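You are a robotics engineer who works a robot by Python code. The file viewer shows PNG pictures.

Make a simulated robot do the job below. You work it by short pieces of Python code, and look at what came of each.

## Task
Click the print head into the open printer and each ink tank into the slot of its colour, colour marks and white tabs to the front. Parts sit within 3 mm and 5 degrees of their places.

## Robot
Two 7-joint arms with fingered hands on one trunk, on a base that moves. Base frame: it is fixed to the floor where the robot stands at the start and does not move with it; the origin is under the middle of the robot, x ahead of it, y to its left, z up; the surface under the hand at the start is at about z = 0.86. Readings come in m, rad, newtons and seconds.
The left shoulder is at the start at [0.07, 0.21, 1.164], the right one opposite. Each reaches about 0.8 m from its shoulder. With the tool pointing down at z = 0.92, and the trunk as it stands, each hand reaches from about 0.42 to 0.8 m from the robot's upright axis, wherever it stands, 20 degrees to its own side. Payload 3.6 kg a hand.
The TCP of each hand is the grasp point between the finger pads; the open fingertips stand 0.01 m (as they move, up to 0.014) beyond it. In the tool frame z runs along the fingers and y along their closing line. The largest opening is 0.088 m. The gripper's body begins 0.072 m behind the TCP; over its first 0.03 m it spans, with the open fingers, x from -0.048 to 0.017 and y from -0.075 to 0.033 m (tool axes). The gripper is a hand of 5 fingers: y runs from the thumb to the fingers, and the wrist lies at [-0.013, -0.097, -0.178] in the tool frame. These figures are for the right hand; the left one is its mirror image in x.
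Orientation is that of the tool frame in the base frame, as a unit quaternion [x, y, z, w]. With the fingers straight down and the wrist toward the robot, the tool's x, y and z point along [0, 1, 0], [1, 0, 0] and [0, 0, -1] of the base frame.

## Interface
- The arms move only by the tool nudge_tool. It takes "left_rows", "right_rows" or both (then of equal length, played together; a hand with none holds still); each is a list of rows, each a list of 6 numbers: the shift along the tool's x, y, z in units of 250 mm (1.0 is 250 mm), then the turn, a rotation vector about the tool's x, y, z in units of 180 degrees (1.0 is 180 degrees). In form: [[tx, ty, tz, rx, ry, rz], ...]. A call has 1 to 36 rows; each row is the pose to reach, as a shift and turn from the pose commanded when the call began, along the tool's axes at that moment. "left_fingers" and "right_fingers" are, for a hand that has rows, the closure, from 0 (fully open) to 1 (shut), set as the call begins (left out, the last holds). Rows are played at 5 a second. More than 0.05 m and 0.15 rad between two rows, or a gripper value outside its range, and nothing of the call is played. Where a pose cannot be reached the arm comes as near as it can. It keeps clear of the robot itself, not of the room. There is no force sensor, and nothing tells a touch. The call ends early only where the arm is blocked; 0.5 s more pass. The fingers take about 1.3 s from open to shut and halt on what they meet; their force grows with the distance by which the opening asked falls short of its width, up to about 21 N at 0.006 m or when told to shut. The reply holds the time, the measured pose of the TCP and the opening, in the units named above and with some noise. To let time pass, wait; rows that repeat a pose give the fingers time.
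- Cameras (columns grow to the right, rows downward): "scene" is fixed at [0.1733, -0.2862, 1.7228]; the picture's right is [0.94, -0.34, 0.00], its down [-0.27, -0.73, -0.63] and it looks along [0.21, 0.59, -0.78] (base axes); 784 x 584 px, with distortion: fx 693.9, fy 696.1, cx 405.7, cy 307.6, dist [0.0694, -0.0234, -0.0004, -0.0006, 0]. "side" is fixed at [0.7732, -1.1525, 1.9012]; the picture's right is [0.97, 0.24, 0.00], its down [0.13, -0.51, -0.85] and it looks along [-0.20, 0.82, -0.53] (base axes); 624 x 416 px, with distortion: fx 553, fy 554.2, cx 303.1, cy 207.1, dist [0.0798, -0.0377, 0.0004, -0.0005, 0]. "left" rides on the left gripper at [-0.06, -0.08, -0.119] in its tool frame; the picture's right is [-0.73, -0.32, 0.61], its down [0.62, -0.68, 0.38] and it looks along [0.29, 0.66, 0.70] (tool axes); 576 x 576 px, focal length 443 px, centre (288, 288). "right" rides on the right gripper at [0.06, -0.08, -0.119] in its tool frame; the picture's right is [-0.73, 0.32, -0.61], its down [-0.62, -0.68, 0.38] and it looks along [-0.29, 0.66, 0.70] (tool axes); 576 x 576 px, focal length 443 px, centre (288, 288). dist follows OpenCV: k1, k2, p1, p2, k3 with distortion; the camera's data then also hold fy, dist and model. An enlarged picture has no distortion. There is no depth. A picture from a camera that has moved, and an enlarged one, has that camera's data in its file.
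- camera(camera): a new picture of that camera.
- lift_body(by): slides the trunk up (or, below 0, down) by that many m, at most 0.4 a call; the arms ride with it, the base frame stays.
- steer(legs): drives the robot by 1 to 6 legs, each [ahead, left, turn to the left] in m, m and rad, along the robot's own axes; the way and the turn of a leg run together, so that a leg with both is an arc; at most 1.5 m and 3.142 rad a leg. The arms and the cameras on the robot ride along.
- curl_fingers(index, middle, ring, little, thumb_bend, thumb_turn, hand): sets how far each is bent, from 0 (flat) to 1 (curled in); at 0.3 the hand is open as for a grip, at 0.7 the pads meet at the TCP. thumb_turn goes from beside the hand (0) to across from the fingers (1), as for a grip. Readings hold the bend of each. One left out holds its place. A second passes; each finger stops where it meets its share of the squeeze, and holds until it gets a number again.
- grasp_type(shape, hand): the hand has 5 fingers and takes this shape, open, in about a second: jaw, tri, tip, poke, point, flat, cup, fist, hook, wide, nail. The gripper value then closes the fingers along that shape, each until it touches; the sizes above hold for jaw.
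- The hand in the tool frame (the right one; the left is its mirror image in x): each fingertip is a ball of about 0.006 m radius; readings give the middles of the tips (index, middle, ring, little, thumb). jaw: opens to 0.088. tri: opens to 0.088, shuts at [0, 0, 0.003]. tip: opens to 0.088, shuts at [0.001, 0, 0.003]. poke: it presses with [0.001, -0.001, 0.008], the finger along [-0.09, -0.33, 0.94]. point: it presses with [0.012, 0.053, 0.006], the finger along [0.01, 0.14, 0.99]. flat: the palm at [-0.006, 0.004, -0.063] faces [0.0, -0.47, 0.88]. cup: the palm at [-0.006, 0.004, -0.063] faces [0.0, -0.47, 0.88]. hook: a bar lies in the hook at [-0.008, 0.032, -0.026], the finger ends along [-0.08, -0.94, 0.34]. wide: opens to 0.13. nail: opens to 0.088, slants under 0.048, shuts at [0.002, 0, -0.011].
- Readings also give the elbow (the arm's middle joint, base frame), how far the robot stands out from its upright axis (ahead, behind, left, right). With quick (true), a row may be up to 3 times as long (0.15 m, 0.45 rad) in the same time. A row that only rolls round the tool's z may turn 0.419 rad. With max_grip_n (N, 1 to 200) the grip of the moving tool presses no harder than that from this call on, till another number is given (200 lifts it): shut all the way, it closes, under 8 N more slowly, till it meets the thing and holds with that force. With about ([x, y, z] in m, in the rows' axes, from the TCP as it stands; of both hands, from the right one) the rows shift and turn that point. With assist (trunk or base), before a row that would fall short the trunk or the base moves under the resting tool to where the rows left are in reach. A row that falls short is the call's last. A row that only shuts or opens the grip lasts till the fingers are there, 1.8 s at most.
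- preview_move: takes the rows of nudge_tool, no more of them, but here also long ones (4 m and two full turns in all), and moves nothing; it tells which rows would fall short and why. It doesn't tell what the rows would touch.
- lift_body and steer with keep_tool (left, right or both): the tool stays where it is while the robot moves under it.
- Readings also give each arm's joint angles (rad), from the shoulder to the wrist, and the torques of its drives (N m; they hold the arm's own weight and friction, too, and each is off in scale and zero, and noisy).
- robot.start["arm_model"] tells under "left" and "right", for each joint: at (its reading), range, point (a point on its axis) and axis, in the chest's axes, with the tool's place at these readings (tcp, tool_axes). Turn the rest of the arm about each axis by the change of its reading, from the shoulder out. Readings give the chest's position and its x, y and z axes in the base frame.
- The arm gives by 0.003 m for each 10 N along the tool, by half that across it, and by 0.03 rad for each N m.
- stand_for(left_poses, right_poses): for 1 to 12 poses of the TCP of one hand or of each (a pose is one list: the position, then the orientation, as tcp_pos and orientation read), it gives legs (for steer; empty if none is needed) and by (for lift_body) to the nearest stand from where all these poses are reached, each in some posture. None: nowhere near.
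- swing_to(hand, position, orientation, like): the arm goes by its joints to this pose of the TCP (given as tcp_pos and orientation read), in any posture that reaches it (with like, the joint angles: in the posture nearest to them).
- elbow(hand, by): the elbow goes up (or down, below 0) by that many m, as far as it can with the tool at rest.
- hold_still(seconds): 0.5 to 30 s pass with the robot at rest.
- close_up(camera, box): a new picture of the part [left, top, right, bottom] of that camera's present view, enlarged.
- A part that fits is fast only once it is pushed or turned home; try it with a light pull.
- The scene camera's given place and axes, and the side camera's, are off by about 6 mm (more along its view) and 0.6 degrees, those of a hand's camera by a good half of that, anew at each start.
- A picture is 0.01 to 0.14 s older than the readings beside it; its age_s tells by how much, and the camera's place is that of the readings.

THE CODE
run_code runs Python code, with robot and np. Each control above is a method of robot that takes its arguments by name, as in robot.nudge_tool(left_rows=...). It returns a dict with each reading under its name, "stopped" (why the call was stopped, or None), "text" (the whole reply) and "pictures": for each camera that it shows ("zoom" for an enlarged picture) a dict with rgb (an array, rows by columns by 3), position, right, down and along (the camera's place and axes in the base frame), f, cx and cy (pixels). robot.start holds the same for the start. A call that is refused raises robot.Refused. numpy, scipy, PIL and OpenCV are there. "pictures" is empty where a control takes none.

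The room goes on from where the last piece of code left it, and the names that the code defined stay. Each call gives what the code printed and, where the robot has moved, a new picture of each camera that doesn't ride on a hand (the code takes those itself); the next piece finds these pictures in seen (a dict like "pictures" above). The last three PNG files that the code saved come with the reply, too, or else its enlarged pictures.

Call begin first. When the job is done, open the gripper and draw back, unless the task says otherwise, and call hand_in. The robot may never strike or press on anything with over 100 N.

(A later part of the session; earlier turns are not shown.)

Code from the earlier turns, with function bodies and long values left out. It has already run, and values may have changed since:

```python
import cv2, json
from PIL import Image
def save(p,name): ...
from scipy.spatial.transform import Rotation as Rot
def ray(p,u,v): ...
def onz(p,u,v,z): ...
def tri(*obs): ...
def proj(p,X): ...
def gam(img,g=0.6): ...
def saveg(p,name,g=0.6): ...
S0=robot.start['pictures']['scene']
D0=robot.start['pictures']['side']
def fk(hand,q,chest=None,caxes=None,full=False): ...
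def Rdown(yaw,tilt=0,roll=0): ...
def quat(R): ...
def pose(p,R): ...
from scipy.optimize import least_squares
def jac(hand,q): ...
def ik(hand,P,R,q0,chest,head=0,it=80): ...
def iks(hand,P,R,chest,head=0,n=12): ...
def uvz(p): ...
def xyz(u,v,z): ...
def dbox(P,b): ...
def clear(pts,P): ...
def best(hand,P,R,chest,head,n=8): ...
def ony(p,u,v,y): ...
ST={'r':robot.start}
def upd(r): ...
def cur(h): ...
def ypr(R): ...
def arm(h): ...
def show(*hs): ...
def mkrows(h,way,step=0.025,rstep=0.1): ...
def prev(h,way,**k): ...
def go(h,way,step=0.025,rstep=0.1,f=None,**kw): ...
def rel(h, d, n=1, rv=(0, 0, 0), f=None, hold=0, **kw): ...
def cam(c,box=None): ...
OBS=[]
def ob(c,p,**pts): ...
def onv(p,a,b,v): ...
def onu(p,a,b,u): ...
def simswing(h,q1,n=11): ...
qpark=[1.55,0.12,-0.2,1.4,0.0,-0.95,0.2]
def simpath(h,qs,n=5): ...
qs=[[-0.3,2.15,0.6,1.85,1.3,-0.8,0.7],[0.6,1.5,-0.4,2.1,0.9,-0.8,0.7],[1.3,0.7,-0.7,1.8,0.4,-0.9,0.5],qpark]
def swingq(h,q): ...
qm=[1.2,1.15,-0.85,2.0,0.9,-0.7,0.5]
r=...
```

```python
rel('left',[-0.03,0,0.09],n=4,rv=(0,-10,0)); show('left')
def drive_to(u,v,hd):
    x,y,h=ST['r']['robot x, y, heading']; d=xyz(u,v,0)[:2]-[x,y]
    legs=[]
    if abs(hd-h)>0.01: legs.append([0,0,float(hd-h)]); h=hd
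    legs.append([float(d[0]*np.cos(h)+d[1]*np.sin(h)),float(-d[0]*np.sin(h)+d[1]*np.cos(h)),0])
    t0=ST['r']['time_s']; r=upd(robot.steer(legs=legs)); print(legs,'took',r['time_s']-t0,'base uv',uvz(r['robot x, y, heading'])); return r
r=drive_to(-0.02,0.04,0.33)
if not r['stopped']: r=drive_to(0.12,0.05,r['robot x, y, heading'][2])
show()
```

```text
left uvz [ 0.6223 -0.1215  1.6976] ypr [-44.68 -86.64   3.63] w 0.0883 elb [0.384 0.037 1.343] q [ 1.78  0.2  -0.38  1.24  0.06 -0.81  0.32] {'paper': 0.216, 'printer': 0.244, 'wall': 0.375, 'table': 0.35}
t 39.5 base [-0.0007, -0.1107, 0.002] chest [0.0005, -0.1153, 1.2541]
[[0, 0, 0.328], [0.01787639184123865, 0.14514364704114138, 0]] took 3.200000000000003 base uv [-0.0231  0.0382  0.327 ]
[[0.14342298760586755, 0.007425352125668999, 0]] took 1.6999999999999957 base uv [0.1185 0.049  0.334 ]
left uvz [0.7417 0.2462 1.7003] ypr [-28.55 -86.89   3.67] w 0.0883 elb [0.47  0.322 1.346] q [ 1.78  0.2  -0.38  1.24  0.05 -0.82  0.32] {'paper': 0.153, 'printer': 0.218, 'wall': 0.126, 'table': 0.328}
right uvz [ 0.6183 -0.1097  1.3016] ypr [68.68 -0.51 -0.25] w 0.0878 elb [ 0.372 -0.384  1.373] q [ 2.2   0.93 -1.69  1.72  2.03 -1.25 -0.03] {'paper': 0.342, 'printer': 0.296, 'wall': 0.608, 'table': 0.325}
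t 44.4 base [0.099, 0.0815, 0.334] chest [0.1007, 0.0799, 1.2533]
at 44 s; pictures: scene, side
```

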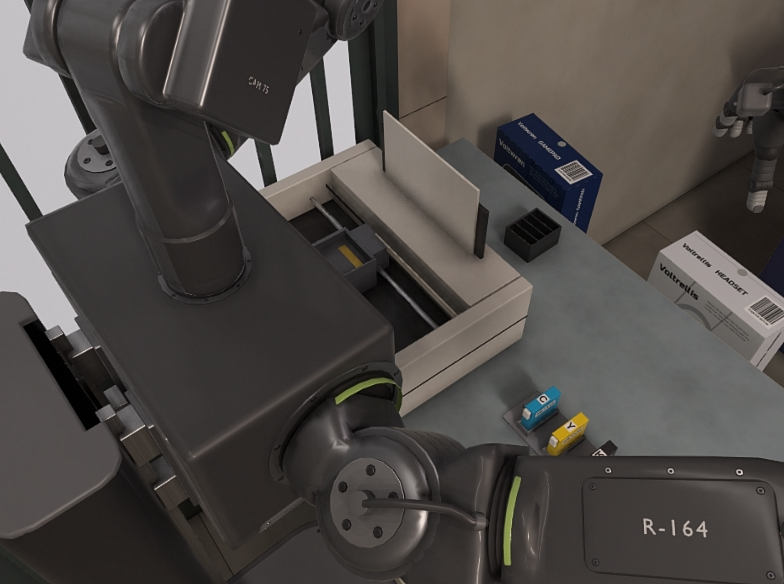

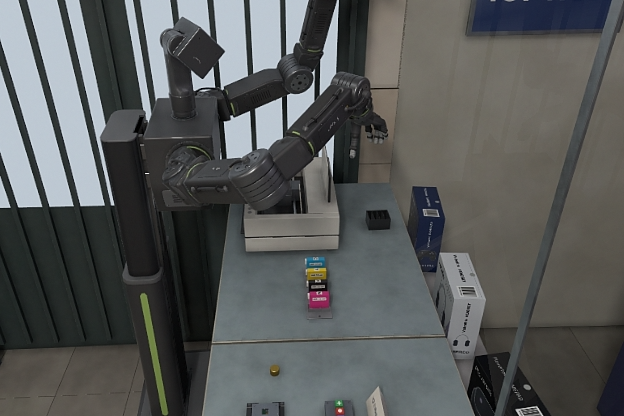

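```python
r=drive_to(0.19,0.06,0.39); show()
prev('right',[(xyz(0.74,0.10,1.12),Rdown(109)),(xyz(0.74,0.2,1.0),Rdown(109)),(xyz(0.74,0.2,0.89),Rdown(109))])
```

```text
[[0, 0, 0.055999999999999994], [0.07221191318745494, 0.00429747809797159, 0]] took 2.3000000000000043 base uv [0.1919 0.0619 0.385 ]
left uvz [0.8048 0.2915 1.6989] ypr [-24.3  -86.75   3.69] w 0.0883 elb [0.528 0.353 1.346] q [ 1.78  0.2  -0.38  1.24  0.06 -0.82  0.32] {'paper': 0.136, 'printer': 0.202, 'wall': 0.097, 'table': 0.325}
right uvz [ 0.6999 -0.0703  1.3022] ypr [71.94 -0.45  0.07] w 0.0878 elb [ 0.468 -0.359  1.374] q [ 2.2   0.93 -1.69  1.71  2.03 -1.25 -0.04] {'paper': 0.328, 'printer': 0.273, 'wall': 0.576, 'table': 0.324}
t 46.7 base [0.1654, 0.1153, 0.385] chest [0.1681, 0.1108, 1.2547]
preview 23 every row is in reach
right fingertips at the last pose, as now bent (base frame): [[0.632, 0.455, 0.885], [0.645, 0.46, 0.884], [0.658, 0.465, 0.887], [0.671, 0.467, 0.903], [0.669, 0.363, 0.887]]
at 47 s; pictures: scene, side
```

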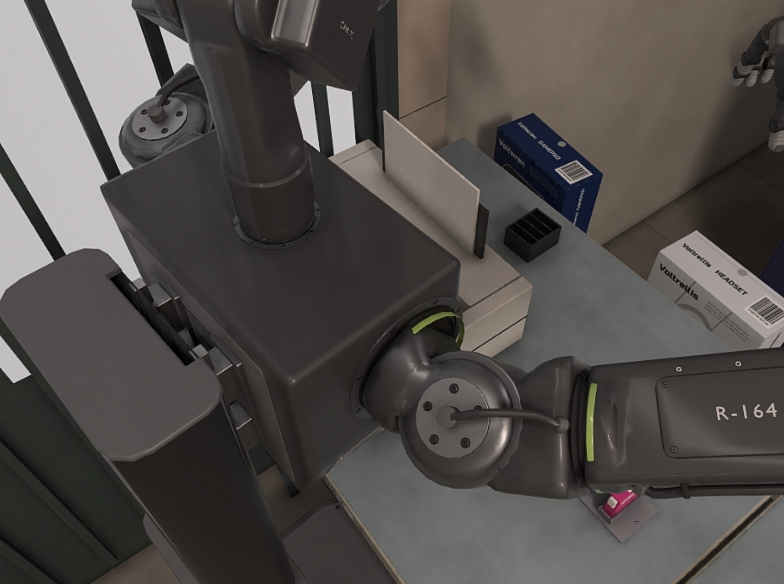

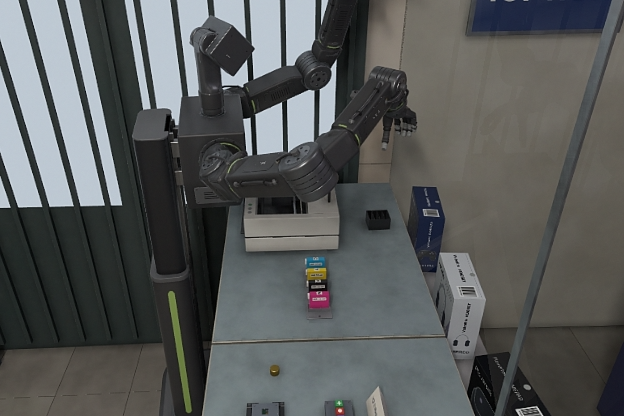

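```python
go('right',[(xyz(0.76,0.03,1.10),Rdown(109))]); show('right')
def zoom_at(c,P,half,pic=None):
    p=pic if pic is not None else (S0 if c=='scene' else D0 if c=='side' else cam(c))
    q=proj(p,P); H,W=p['rgb'].shape[:2]; hy=half*H/W
    x=min(max(q[0],half),W-half); y=min(max(q[1],hy),H-hy)
    return cam(c,[x-half,y-hy,x+half,y+hy])
R2=zoom_at('right',[0.648,0.408,0.885],80); saveg(R2,'a.png',0.6)
for sh in ['tip','tri','jaw']:
    r=upd(robot.grasp_type(shape=sh,hand='right'))
    for f in [0,0.35,0.8]:
        r=rel('right',[0,0,0],f=f); print(sh,f,r['right_gripper_width'],r['right_fingertips'])
r=upd(robot.grasp_type(shape='tri',hand='right'))
```

```text
right uvz [0.7635 0.0302 1.0983] ypr [108.53   0.21   0.15] w 0.0878 elb [ 0.562 -0.265  1.278] q [ 1.66  0.59 -1.64  1.35  2.12 -1.11 -0.86] {'paper': 0.21, 'printer': 0.223, 'wall': 0.479, 'table': 0.279}
t 49.9 base [0.1654, 0.1153, 0.385] chest [0.1696, 0.1125, 1.2556]
tip 0 0.088 [[0.0004, 0.0492, 0.0018], [-0.0069, -0.0028, -0.0388], [-0.0214, -0.0068, -0.0461], [-0.03, -0.007, -0.0524], [-0.0002, -0.0502, 0.0004]]
tip 0.35 0.0557 [[-0.0001, 0.0345, 0.0026], [-0.0069, -0.0028, -0.0388], [-0.0213, -0.0058, -0.0473], [-0.0303, -0.0075, -0.0521], [0.0006, -0.0354, 0.003]]
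tip 0.8 0.0183 [[0.0007, 0.0139, 0.0034], [-0.007, -0.0033, -0.0399], [-0.021, -0.0059, -0.0462], [-0.0291, -0.0074, -0.0519], [-0.0004, -0.0144, 0.0019]]
tri 0 0.0819 [[0.0072, 0.0462, 0.0036], [-0.0073, 0.0501, 0.0044], [-0.021, -0.0059, -0.0462], [-0.0291, -0.0074, -0.0519], [0.0007, -0.0511, 0.0014]]
tri 0.35 0.0591 [[0.0075, 0.0356, 0.0035], [-0.0066, 0.0332, 0.0028], [-0.021, -0.0059, -0.0462], [-0.0305, -0.0063, -0.0522], [-0.0003, -0.0344, 0.003]]
tri 0.8 0.0182 [[0.0085, 0.0139, 0.0029], [-0.0076, 0.0138, 0.0038], [-0.0212, -0.0054, -0.0467], [-0.0305, -0.0063, -0.0522], [0.0003, -0.0134, 0.002]]
jaw 0 0.0817 [[0.0042, 0.0465, 0.003], [-0.0087, 0.0497, 0.0032], [-0.0231, 0.0492, 0.0006], [-0.0364, 0.0484, -0.016], [-0.0004, -0.0508, 0.0006]]
jaw 0.35 0.0574 [[0.0054, 0.0345, 0.0035], [-0.0083, 0.0354, 0.0028], [-0.0232, 0.0356, -0.0002], [-0.0357, 0.0373, -0.011], [0.0007, -0.0352, 0.0026]]
jaw 0.8 0.0157 [[0.0057, 0.0139, 0.003], [-0.0095, 0.015, 0.0045], [-0.023, 0.0145, -0.0003], [-0.0359, 0.017, -0.0102], [0.0002, -0.0144, 0.0034]]
at 65 s; pictures: scene, side, a.png
```

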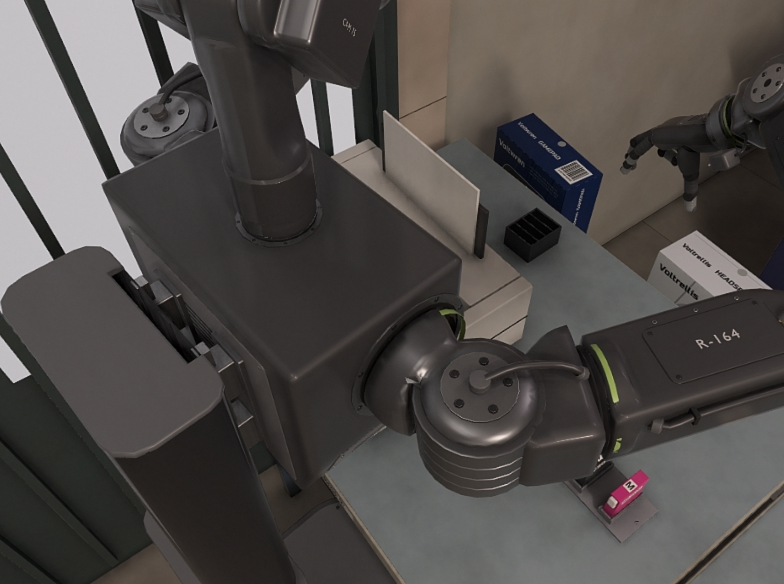

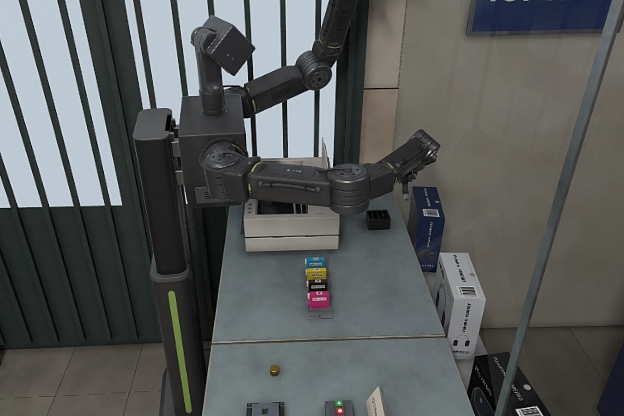

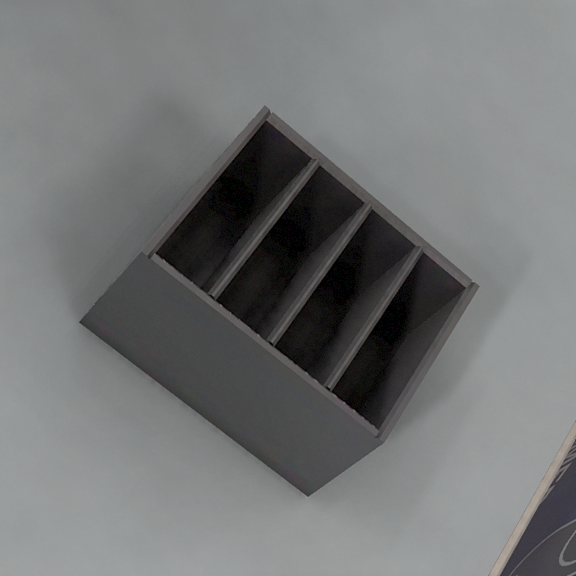

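```python
ob('right',R2,h0a=(265,105),h0b=(480,285),h0c=(384,441),h0d=(142,252),h0cb=(308,496),h0db=(80,321))
CAMS=['scene','side','left','right']
CAL={c:np.zeros(6) for c in CAMS}
KNOWN={}
def corr(c,p,cal=None):
    x=(CAL if cal is None else cal)[c]
    M=np.c_[p['right'],p['down'],p['along']]; u_,s_,vt=np.linalg.svd(M); M=u_@vt
    M2=M@Rot.from_rotvec(x[3:]).as_matrix()
    q=dict(p); q['position']=np.array(p['position'])+M@x[:3]; q['right'],q['down'],q['along']=M2.T
    return q
def BA(verbose=True):
    names=sorted({o[2] for o in OBS if o[2] not in KNOWN})
    names=[n for n in names if sum(o[2]==n for o in OBS)>1]
    X0=[tri(*[(corr(c,p),*uv) for c,p,n,uv in OBS if n==m])[0] for m in names]
    pics=[]; 
    for c,p,n,uv in OBS:
        if not any(p is q for q in pics): pics.append(p)
    hp=[p for p in pics if any(o[1] is p and o[0] in('left','right') for o in OBS)]
    O=[o for o in OBS if o[2] in names or o[2] in KNOWN]
    nc=24; npn=3*len(names)
    def res(x,rep=False):
        cal={c:x[6*i:6*i+6] for i,c in enumerate(CAMS)}; X=x[nc:nc+npn].reshape(-1,3); E=x[nc+npn:].reshape(-1,6)
        cache={}; out=[]
        for c,p,n,uv in O:
            if id(p) not in cache:
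                k=[i for i,q in enumerate(hp) if q is p]
                cache[id(p)]=corr(c,p,{c:cal[c]+(E[k[0]] if k else 0)})
            q=cache[id(p)]
            P=KNOWN[n] if n in KNOWN else X[names.index(n)]
            d=np.linalg.norm(P-q['position']); e=(proj(q,P)-uv)/q['f']*d
            sig=0.0012 if n in KNOWN else np.hypot(0.0003,1.2*d/q['f'])
            out+=list(e/sig)
            if rep and np.linalg.norm(e)>0.0012: print('  res',c,n,(e*1000).round(1))
        for c in CAMS:
            k=1 if c in('scene','side') else 0.55
            out+=list(cal[c]/(k*np.array([.005,.005,.009,.008,.008,.008])))
        out+=list((E/np.array([.0005]*3+[.002]*3)).ravel())
        return np.array(out)
    x0=np.r_[np.concatenate([CAL[c] for c in CAMS]),np.ravel(X0),np.zeros(6*len(hp))]
    s=least_squares(res,x0,x_scale=0.005,max_nfev=15,loss='soft_l1',f_scale=2)
    for i,c in enumerate(CAMS): CAL[c]=s.x[6*i:6*i+6]
    res(s.x,verbose); print('rms',np.sqrt(np.mean(s.fun**2)))
    for c in CAMS: print(c,(CAL[c][:3]*1000).round(1),np.degrees(CAL[c][3:]).round(2))
    return dict(zip(names,s.x[nc:nc+npn].reshape(-1,3)))
PT=BA()
for n in PT: print(n,uvz(PT[n]))
go('right',[(xyz(0.74,0.17,0.99),Rdown(109))]); show('right')
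R3=cam('right'); saveg(R3,'a.png',0.7)
S3=zoom_at('scene',xyz(0.74,0.18,0.95),90); saveg(S3,'b.png',0.7)
D3=zoom_at('side',xyz(0.74,0.18,0.95),55); saveg(D3,'c.png',0.7)
r3=ST['r']
```

```text
rms 0.3140753630172458
scene [ 0.8 -1.3 -2.2] [-0.59 -0.13  0.4 ]
side [-1.8  1.4  2.1] [-0.09  0.21 -0.18]
left [-0.8  0.   1.8] [-0.22 -0.1  -0.02]
right [ 0.1 -0.9  2.1] [ 0.    0.06 -0.04]
Cb [ 0.5389 -0.0466  0.922 ]
Cc [ 0.5387 -0.0604  0.9216]
Kb [ 0.5377 -0.1468  0.9226]
Kc [ 0.5371 -0.1606  0.9223]
Mb [ 0.537  -0.1967  0.9229]
Mc [ 0.5368 -0.2104  0.9223]
Yb [ 0.5383 -0.0969  0.9221]
Yc [ 0.538  -0.1107  0.9218]
ca [0.3886 0.3252 0.9776]
cb [0.4555 0.3237 0.9783]
cc [0.4547 0.2432 0.9788]
ccb [0.4545 0.2444 0.9202]
cd [0.3878 0.2439 0.9789]
cdb [0.3886 0.2447 0.921 ]
g1 [0.4312 0.3096 0.9598]
g2 [0.4427 0.3089 0.9605]
h0a [0.7047 0.2275 0.9031]
h0ab [0.7046 0.2271 0.8627]
h0b [0.776  0.2292 0.9031]
h0c [0.7776 0.1716 0.903 ]
h0cb [0.7778 0.1716 0.8623]
h0d [0.7064 0.1694 0.903 ]
h0db [0.7062 0.1695 0.8627]
right uvz [0.7398 0.172  0.9897] ypr [109.23  -0.02   0.11] w 0.0857 elb [ 0.584 -0.158  1.225] q [ 1.49  0.23 -1.73  1.18  2.   -0.85 -0.76] {'paper': 0.123, 'printer': 0.117, 'wall': 0.338, 'table': 0.168}
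t 67.7 base [0.1654, 0.1153, 0.385] chest [0.1696, 0.1135, 1.2564]
at 68 s; pictures: scene, side, a.png, b.png, c.png
```

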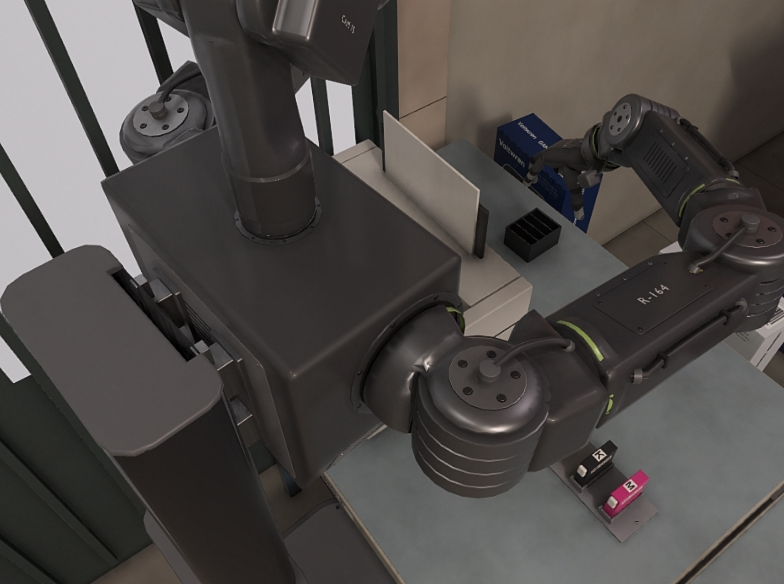

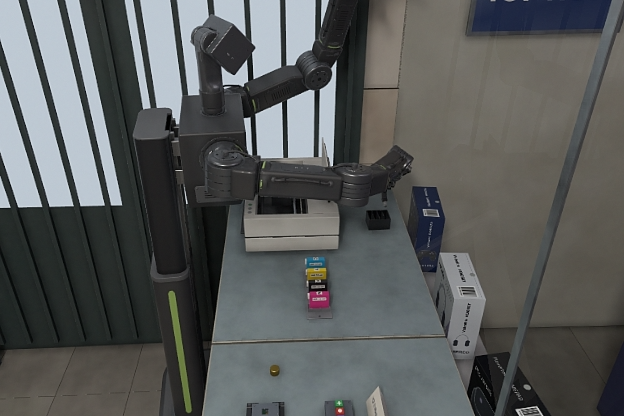

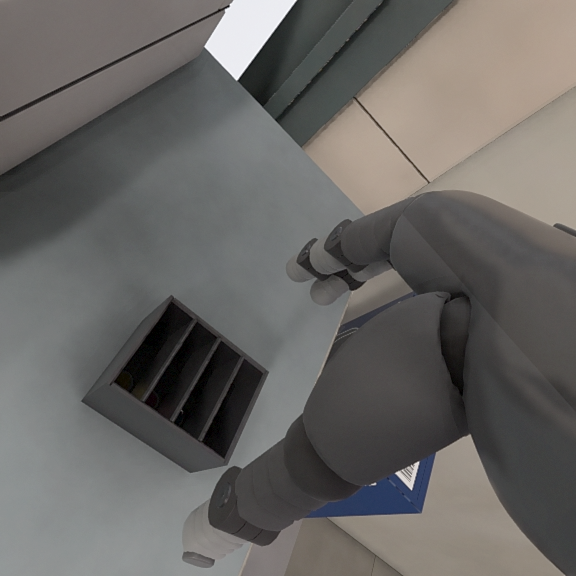

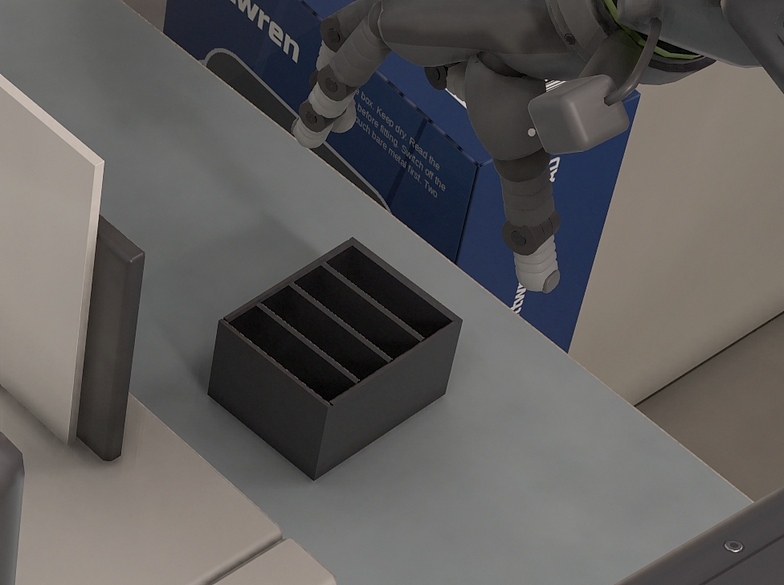

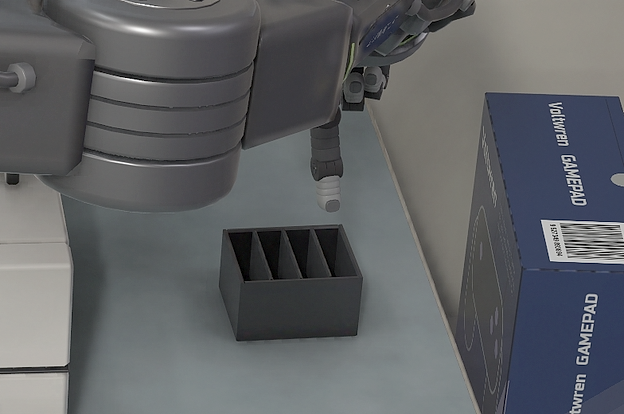

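```python
ob('right',R3,h0a=(171.5,295),h0b=(268.5,372),h0c=(227,466),h0d=(108,385),h0cb=(191,472),h0db=(82,401))
PT=BA()
def tips(h,r=None):
    r=r or ST['r']; P=np.array(r[h+'_tcp_pos']);R=Rot.from_quat(r[h+'_orientation']).as_matrix()
    return P+np.array(r[h+'_fingertips'])@R.T
def mark(c,p,Ps,name,g=0.7,rad=0.006,segs=()):
    im=gam(p['rgb'],g).copy(); q=corr(c,p)
    for P in Ps:
        a=proj(q,P); rr=rad*q['f']/((P-q['position'])@q['along'])
        cv2.circle(im,(int(round(a[0]*16)),int(round(a[1]*16))),max(16,int(rr*16)),(255,0,0),1,cv2.LINE_AA,4)
    for A_,B_ in segs:
        a=proj(q,A_);b=proj(q,B_)
        cv2.line(im,tuple(int(round(x*16)) for x in a),tuple(int(round(x*16)) for x in b),(0,255,0),1,cv2.LINE_AA,4)
    Image.fromarray(im).save(name)
hc=np.mean([PT[k] for k in('h0a','h0b','h0c','h0d')],0); print(uvz(hc))
go('right',[(np.r_[hc[:2],0.925],Rdown(108.5))],step=0.015); show('right')
T=tips('right')[[0,1,4]]
p=cam('right'); mark('right',p,T,'a.png')
S4=zoom_at('scene',xyz(0.74,0.19,0.91),65); mark('scene',S4,T,'b.png')
D4=zoom_at('side',xyz(0.74,0.19,0.91),50); mark('side',D4,T,'c.png')
```

```text
rms 0.3311965562519497
scene [ 1.1 -1.2 -1.8] [-0.62 -0.12  0.41]
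side [-1.6  1.5  1.8] [-0.12  0.21 -0.16]
left [-0.7  0.1  2.6] [-0.21 -0.09 -0.01]
right [ 0.3 -1.6  2.4] [-0.13  0.03 -0.08]
[0.7415 0.199  0.9021]
right uvz [0.7405 0.1997 0.9246] ypr [108.76  -0.08  -0.24] w 0.0857 elb [ 0.576 -0.12   1.188] q [ 1.37  0.1  -1.76  0.99  2.   -0.78 -0.86] {'paper': 0.115, 'printer': 0.095, 'wall': 0.31, 'table': 0.104}
t 69.8 base [0.1654, 0.1153, 0.385] chest [0.169, 0.1149, 1.254]
at 70 s; pictures: scene, side, a.png, b.png, c.png
```

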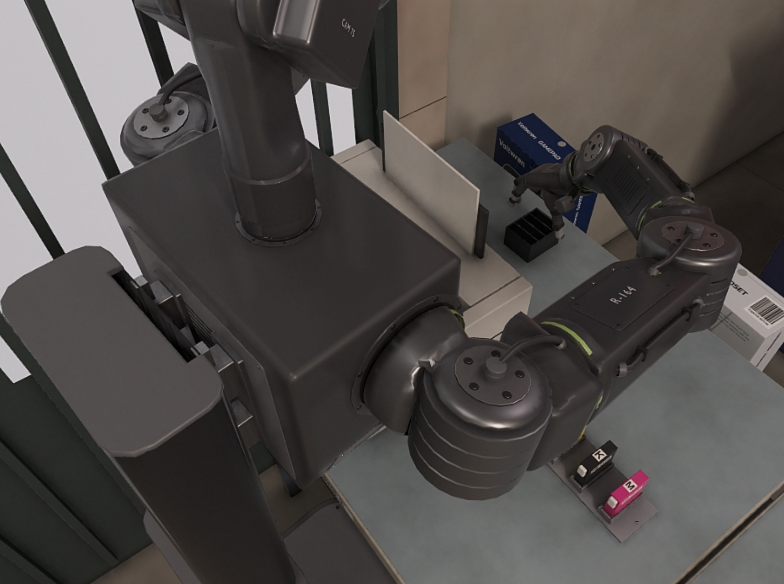

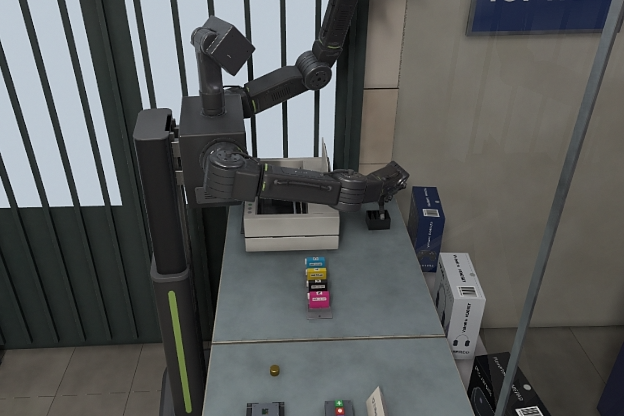

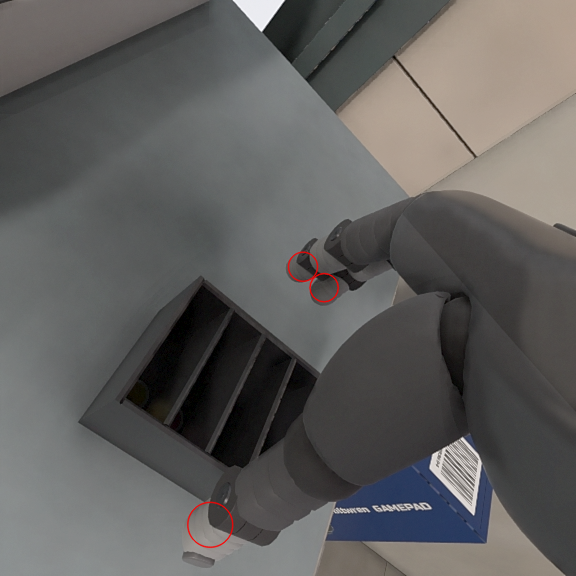

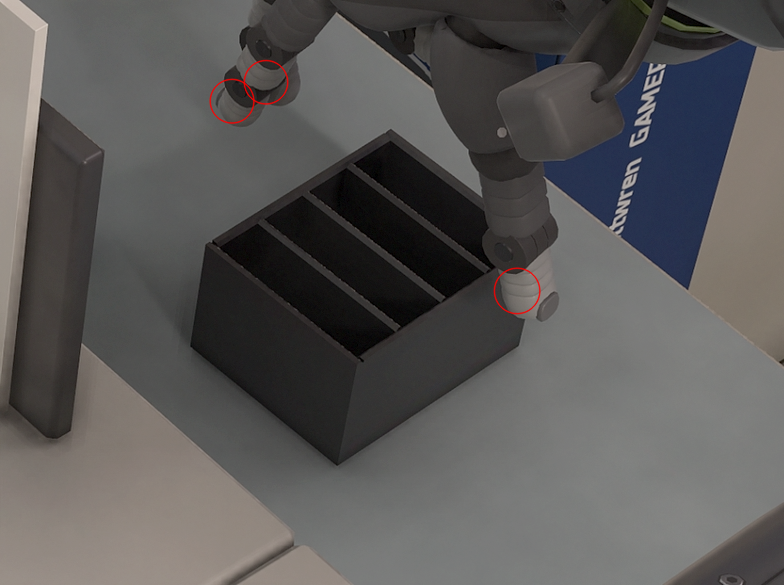

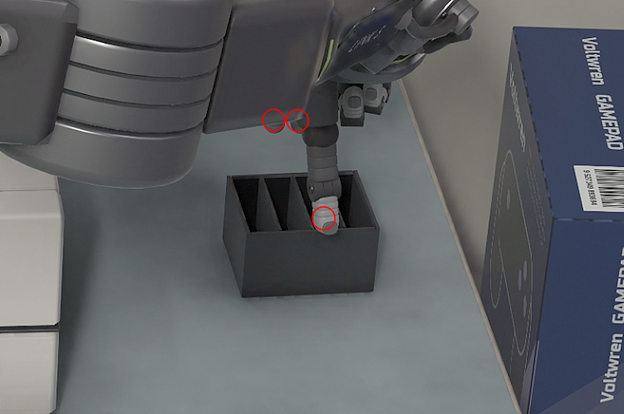

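```python
go('right',[(np.r_[hc[:2],0.887],Rdown(108.5))],step=0.012); show('right')
r=rel('right',[0,0,0],f=1.0,hold=3,max_grip_n=14); print(r['right_gripper_width'],r['right_fingertips'])
Pg,Rg=cur('right')
p=cam('right'); saveg(p,'a.png',0.7)
r=rel('right',[0,0,0.03],n=4); print(r['right_gripper_width'],r['right_fingertips']); show('right')
p=cam('right'); saveg(p,'b.png',0.7)
D4=zoom_at('side',xyz(0.74,0.19,0.91),50); saveg(D4,'c.png')
```

```text
right uvz [0.7432 0.1973 0.8877] ypr [108.3   -0.11  -0.02] w 0.0857 elb [ 0.57  -0.109  1.161] q [ 1.28  0.06 -1.74  0.88  1.99 -0.78 -0.94] {'paper': 0.112, 'printer': 0.087, 'wall': 0.311, 'table': 0.066}
t 71.4 base [0.1654, 0.1153, 0.385] chest [0.1689, 0.1148, 1.254]
0.0513 [[0.0085, 0.0332, 0.0028], [-0.0063, 0.0336, 0.0028], [-0.0205, -0.0068, -0.0517], [-0.0296, -0.0059, -0.0573], [0.0001, -0.0331, 0.0031]]
0.0519 [[0.0071, 0.0334, 0.0029], [-0.0063, 0.0336, 0.0028], [-0.0211, -0.0045, -0.0543], [-0.0312, -0.0047, -0.0598], [0.0001, -0.0319, 0.0027]]
right uvz [0.7434 0.1972 0.9161] ypr [108.3   -0.11  -0.02] w 0.0519 elb [ 0.576 -0.119  1.182] q [ 1.36  0.09 -1.77  0.97  2.01 -0.78 -0.87] {'paper': 0.115, 'printer': 0.094, 'wall': 0.311, 'table': 0.095}
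t 75.4 base [0.1654, 0.1153, 0.385] chest [0.169, 0.1148, 1.2537]
at 75 s; pictures: scene, side, a.png, b.png, c.png
```

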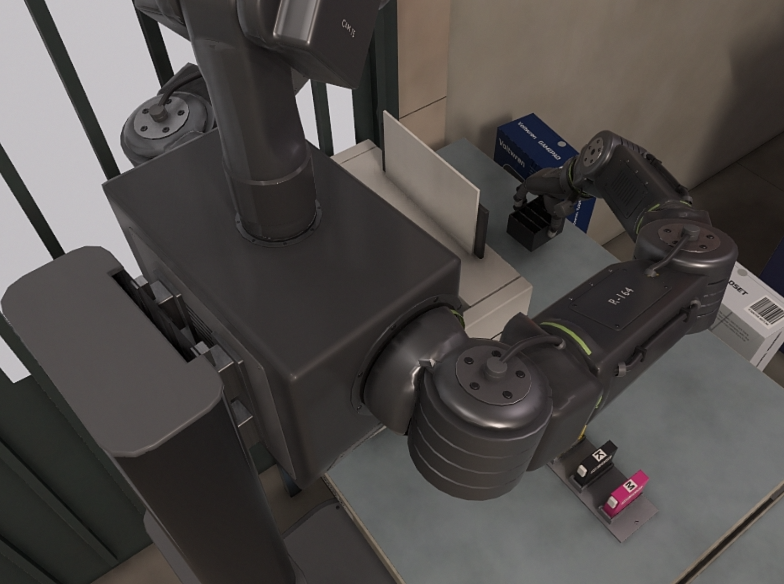

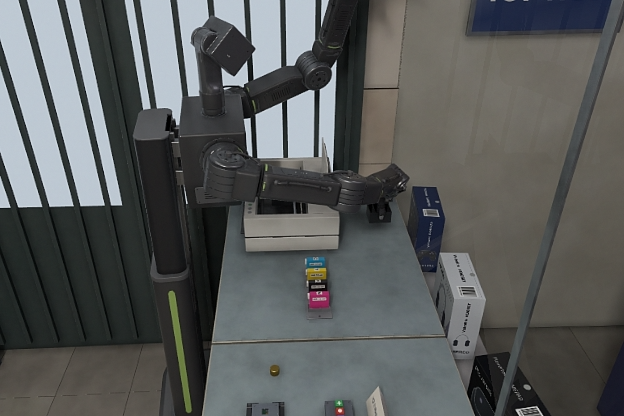

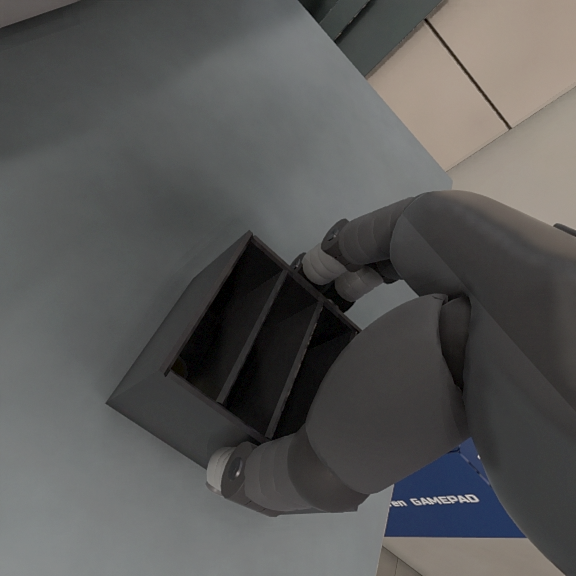

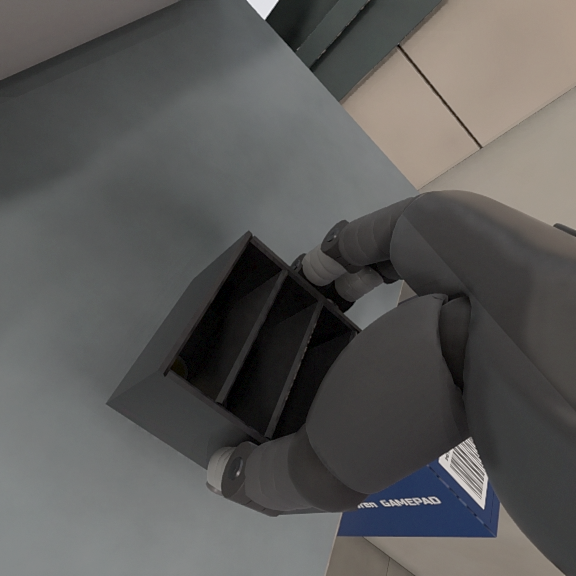

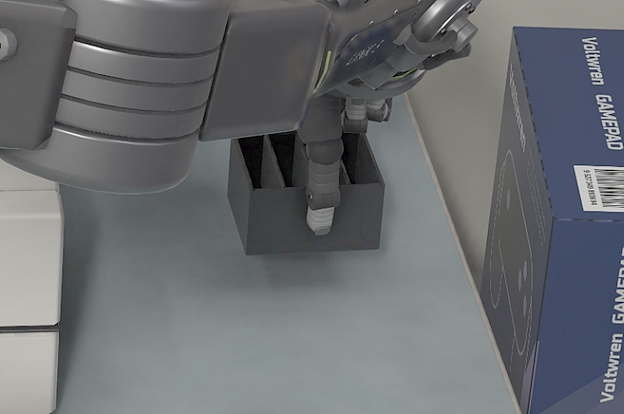

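```python
for yw in [165,180,195]:
    prev('right',[(xyz(0.73,0.12,0.95),None),(xyz(0.66,-0.05,0.95),Rdown(140)),(None,Rdown(yw)),(xyz(0.66,-0.05,0.888),None)])
```

```text
preview 20 every row is in reach
right fingertips at the last pose, as now bent (base frame): [[0.611, 0.147, 0.887], [0.615, 0.16, 0.887], [0.654, 0.164, 0.945], [0.657, 0.174, 0.95], [0.676, 0.137, 0.887]]
preview 22 every row is in reach
right fingertips at the last pose, as now bent (base frame): [[0.612, 0.138, 0.887], [0.612, 0.152, 0.887], [0.649, 0.166, 0.945], [0.65, 0.176, 0.95], [0.677, 0.145, 0.887]]
preview 25 every row is in reach
right fingertips at the last pose, as now bent (base frame): [[0.615, 0.13, 0.887], [0.611, 0.143, 0.887], [0.643, 0.167, 0.945], [0.641, 0.176, 0.95], [0.676, 0.153, 0.887]]
at 75 s; pictures: scene, side
```

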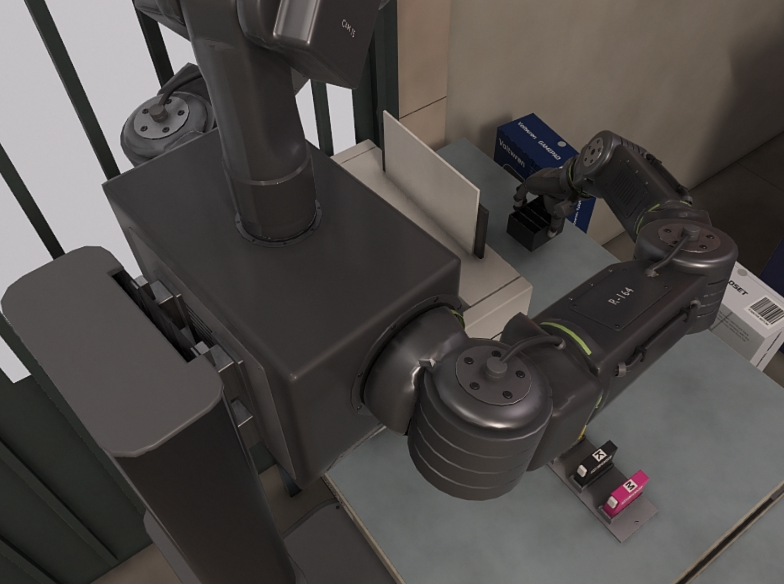

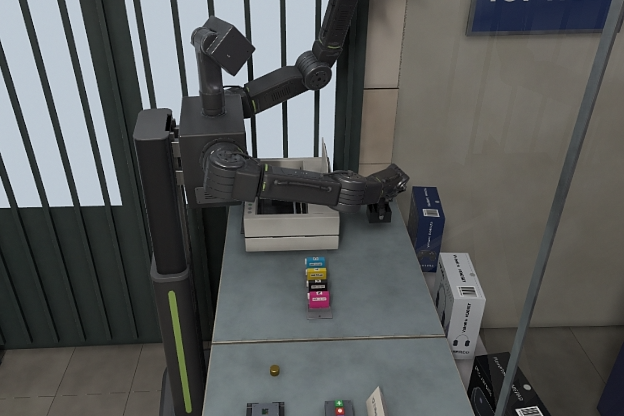

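```python
go('right',[(xyz(0.73,0.12,0.95),None),(xyz(0.65,-0.04,0.95),Rdown(140)),(None,Rdown(178))],step=0.02,rstep=0.08); show('right')
go('right',[(xyz(0.65,-0.04,0.897),Rdown(178))],step=0.012); show('right')
p=cam('right'); saveg(p,'b.png',0.7)
D4=zoom_at('side',xyz(0.65,-0.04,0.89),50); saveg(D4,'c.png')
```

```text
right uvz [ 0.6478 -0.0396  0.9514] ypr [178.22   0.08   0.08] w 0.0 elb [ 0.563 -0.26   1.252] q [ 1.6   0.55 -2.03  1.45  2.28 -1.38 -2.05] {'paper': 0.177, 'printer': 0.108, 'wall': 0.505, 'table': 0.131}
t 81.0 base [0.1654, 0.1153, 0.385] chest [0.1691, 0.114, 1.2587]
right uvz [ 0.6512 -0.0396  0.8972] ypr [178.22   0.08   0.08] w 0.0 elb [ 0.572 -0.243  1.228] q [ 1.51  0.49 -2.09  1.34  2.28 -1.31 -2.14] {'paper': 0.181, 'printer': 0.103, 'wall': 0.508, 'table': 0.076}
t 82.4 base [0.1654, 0.1153, 0.385] chest [0.1701, 0.1126, 1.2584]
at 82 s; pictures: scene, side, b.png, c.png
```

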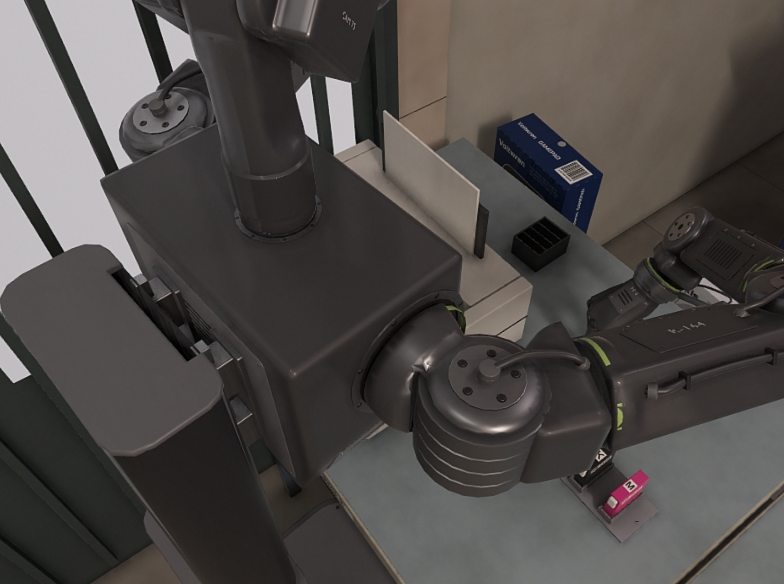

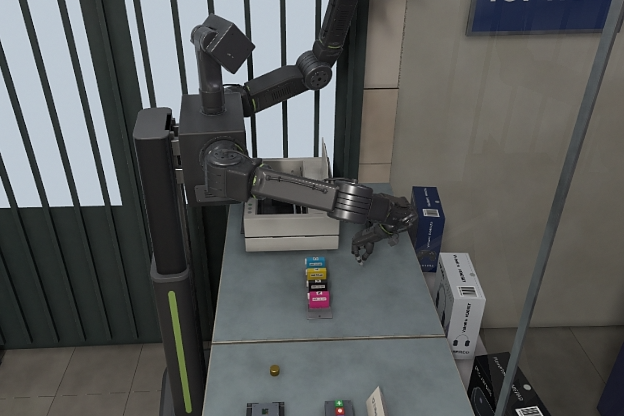

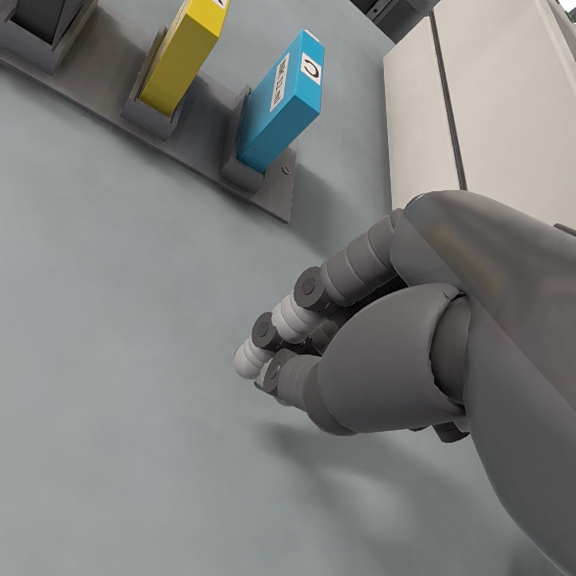

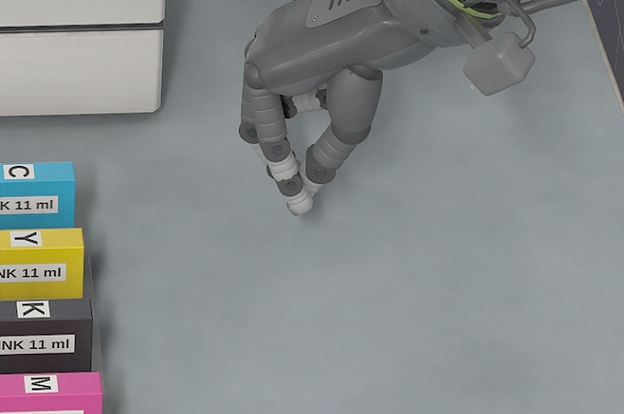

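```python
go('right',[(xyz(0.66,-0.04,0.98),Rdown(170)),(xyz(0.72,0.05,1.0),Rdown(112))],f=0.0); show('right')
r=upd(robot.grasp_type(shape='jaw',hand='right'))
go('right',[(xyz(0.745,0.13,1.0),Rdown(112))]); show('right')
R5=zoom_at('right',xyz(0.745,0.18,0.885),130); saveg(R5,'a.png',0.6)
S5=zoom_at('scene',xyz(0.745,0.18,0.885),65); saveg(S5,'b.png',0.7)
D5=zoom_at('side',xyz(0.745,0.18,0.885),50); saveg(D5,'c.png',0.7)
```

```text
right uvz [0.7198 0.0485 0.9998] ypr [111.68   0.     0.  ] w 0.0871 elb [ 0.564 -0.257  1.29 ] q [ 1.72  0.54 -2.06  1.51  2.33 -0.72 -1.02] {'paper': 0.161, 'printer': 0.124, 'wall': 0.458, 'table': 0.18}
t 86.0 base [0.1654, 0.1153, 0.385] chest [0.1689, 0.1144, 1.2608]
right uvz [0.7462 0.1306 1.0003] ypr [111.79  -0.02   0.11] w 0.0871 elb [ 0.587 -0.176  1.274] q [ 1.68  0.28 -2.01  1.24  2.38 -0.78 -1.  ] {'paper': 0.14, 'printer': 0.13, 'wall': 0.377, 'table': 0.181}
t 88.5 base [0.1654, 0.1153, 0.385] chest [0.1688, 0.1134, 1.2528]
at 88 s; pictures: scene, side, a.png, b.png, c.png
```

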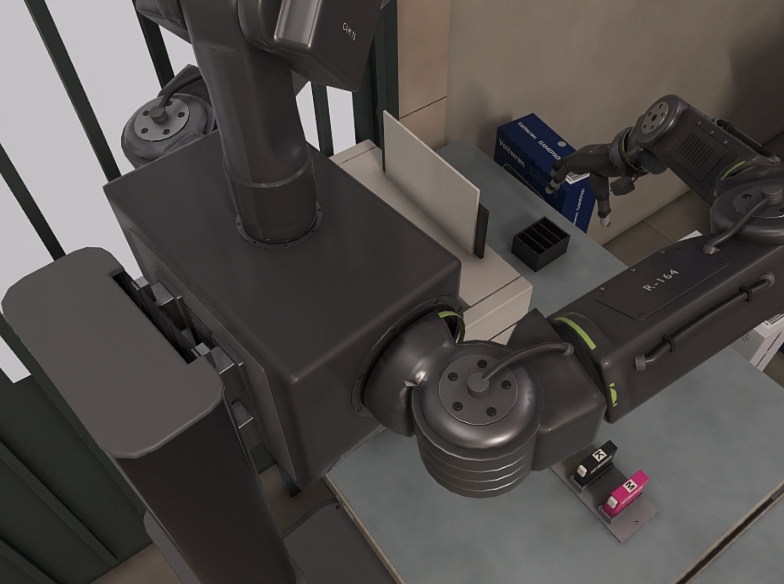

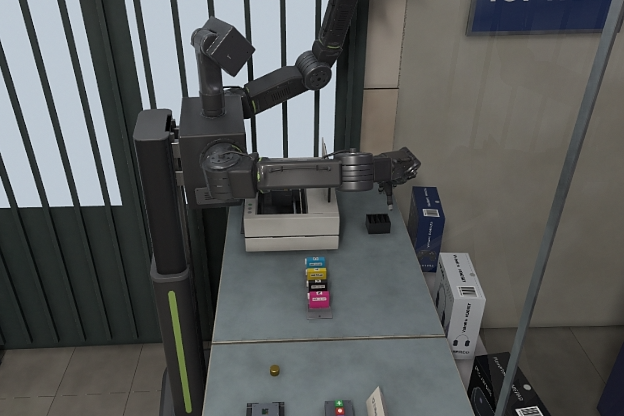

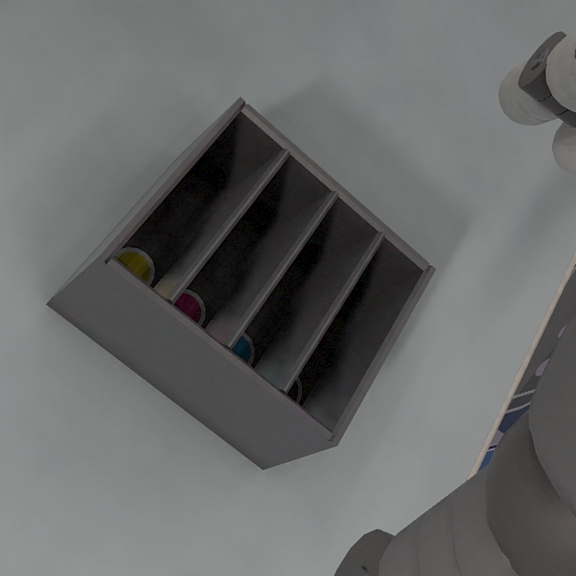

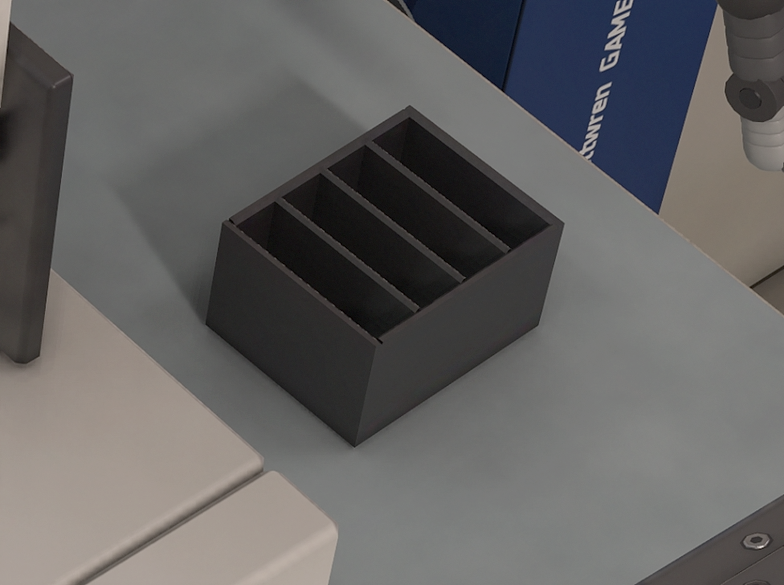

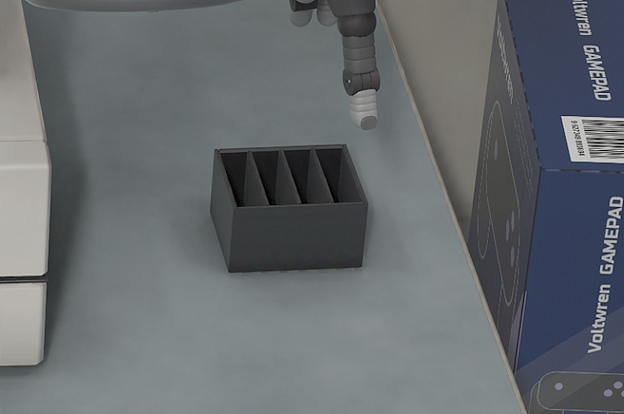

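```python
ob('right',R5,h1a=(241,97),h1b=(436,268),h1c=(337,445),h1d=(103,260),h1cb=(264,470),h1db=(48,304))
ob('scene',S5,h1a=(222,222),h1b=(410,105),h1c=(565,224),h1d=(377,345),h1cb=(538,325),h1db=(355,447),h1ab=(206,324))
ob('side',D5,h1a=(215,149),h1b=(346,144),h1c=(368,202),h1d=(233,208),h1cb=(362,266),h1db=(228,272))
PT=BA()
def rect(PT,pre):
    a,b,c,d=[PT[pre+k] for k in 'abcd']; ce=(a+b+c+d)/4; e1=(b-a+c-d)/2; e2=(a-d+b-c)/2
    y1=np.degrees(np.arctan2(e1[1],e1[0])); y2=np.degrees(np.arctan2(e2[1],e2[0]))
    print(pre,'centre',uvz(ce),'len',np.linalg.norm(e1).round(4),np.linalg.norm(e2).round(4),'yaw',y1.round(2),y2.round(2)); return ce,y1,y2
hc,y1,y2=rect(PT,'h1'); yw=(y1+90+y2)/2
Rg=Rdown(yw); Pg=np.r_[hc[:2],0.882]+0.007*Rg[:,0]
go('right',[(Pg+[0,0,0.05],Rg)],step=0.02); go('right',[(Pg,Rg)],step=0.012); show('right')
r=rel('right',[0,0,0],f=1.0,hold=3,max_grip_n=200); print(r['right_gripper_width'],r['right_fingertips'],r['right_bend'])
p=cam('right'); saveg(p,'a.png',0.7)
r=rel('right',[0,0,0.005],n=2,hold=10); print(r['right_gripper_width'],r['right_fingertips'],r['right_bend']); show('right')
r=rel('right',[0,-0.03,0],n=3,hold=3); print(r['right_gripper_width'],r['right_fingertips'],r['right_bend']); show('right')
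p=cam('right'); saveg(p,'b.png',0.7)
D4=zoom_at('side',cur('right')[0],50); saveg(D4,'c.png')
```

```text
rms 0.339028892927983
scene [ 0.6 -1.6 -1.9] [-0.62 -0.12  0.4 ]
side [-1.1  1.6  2.4] [-0.1   0.18 -0.16]
left [-0.5 -0.   2.2] [-0.22 -0.09 -0.02]
right [-0.1 -1.8  1.7] [-0.12  0.06 -0.05]
h1 centre [0.737 0.176 0.903] len 0.0708 0.0583 yaw 17.81 108.13
right uvz [0.7312 0.1756 0.8811] ypr [107.83  -0.02   0.11] w 0.0871 elb [ 0.581 -0.13   1.191] q [ 1.43  0.13 -2.01  1.06  2.25 -0.61 -0.96] {'paper': 0.112, 'printer': 0.081, 'wall': 0.333, 'table': 0.061}
t 92.0 base [0.1654, 0.1153, 0.385] chest [0.1686, 0.1143, 1.2463]
0.0602 [[0.0043, 0.0286, 0.0047], [-0.0087, 0.0297, 0.0031], [-0.0233, 0.03, -0.0009], [-0.0353, 0.0331, -0.0097], [0.0008, -0.0359, 0.0034]] [0.49, 0.49, 0.49, 0.48, 0.37, 0.99]
0.0587 [[0.0049, 0.0288, 0.0045], [-0.0088, 0.0285, 0.0025], [-0.0232, 0.0287, 0.0001], [-0.0349, 0.031, -0.0103], [-0.0006, -0.0374, 0.0036]] [0.49, 0.49, 0.49, 0.49, 0.37, 1.0]
right uvz [0.7313 0.1752 0.8857] ypr [107.83   0.     0.  ] w 0.0587 elb [ 0.581 -0.134  1.196] q [ 1.44  0.13 -2.01  1.08  2.25 -0.61 -0.94] {'paper': 0.111, 'printer': 0.08, 'wall': 0.334, 'table': 0.065}
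t 96.8 base [0.1654, 0.1153, 0.385] chest [0.1687, 0.1142, 1.2463]
0.0587 [[0.0049, 0.0288, 0.0045], [-0.0088, 0.0285, 0.0025], [-0.0232, 0.0287, 0.0001], [-0.0349, 0.031, -0.0103], [-0.0006, -0.0374, 0.0036]] [0.49, 0.49, 0.49, 0.49, 0.37, 1.0]
right uvz [0.7307 0.1458 0.8865] ypr [107.83   0.     0.  ] w 0.0587 elb [ 0.585 -0.158  1.2  ] q [ 1.46  0.22 -2.04  1.16  2.26 -0.59 -0.97] {'paper': 0.118, 'printer': 0.081, 'wall': 0.365, 'table': 0.066}
t 98.1 base [0.1654, 0.1153, 0.385] chest [0.1699, 0.1129, 1.2483]
at 98 s; pictures: scene, side, a.png, b.png, c.png
```

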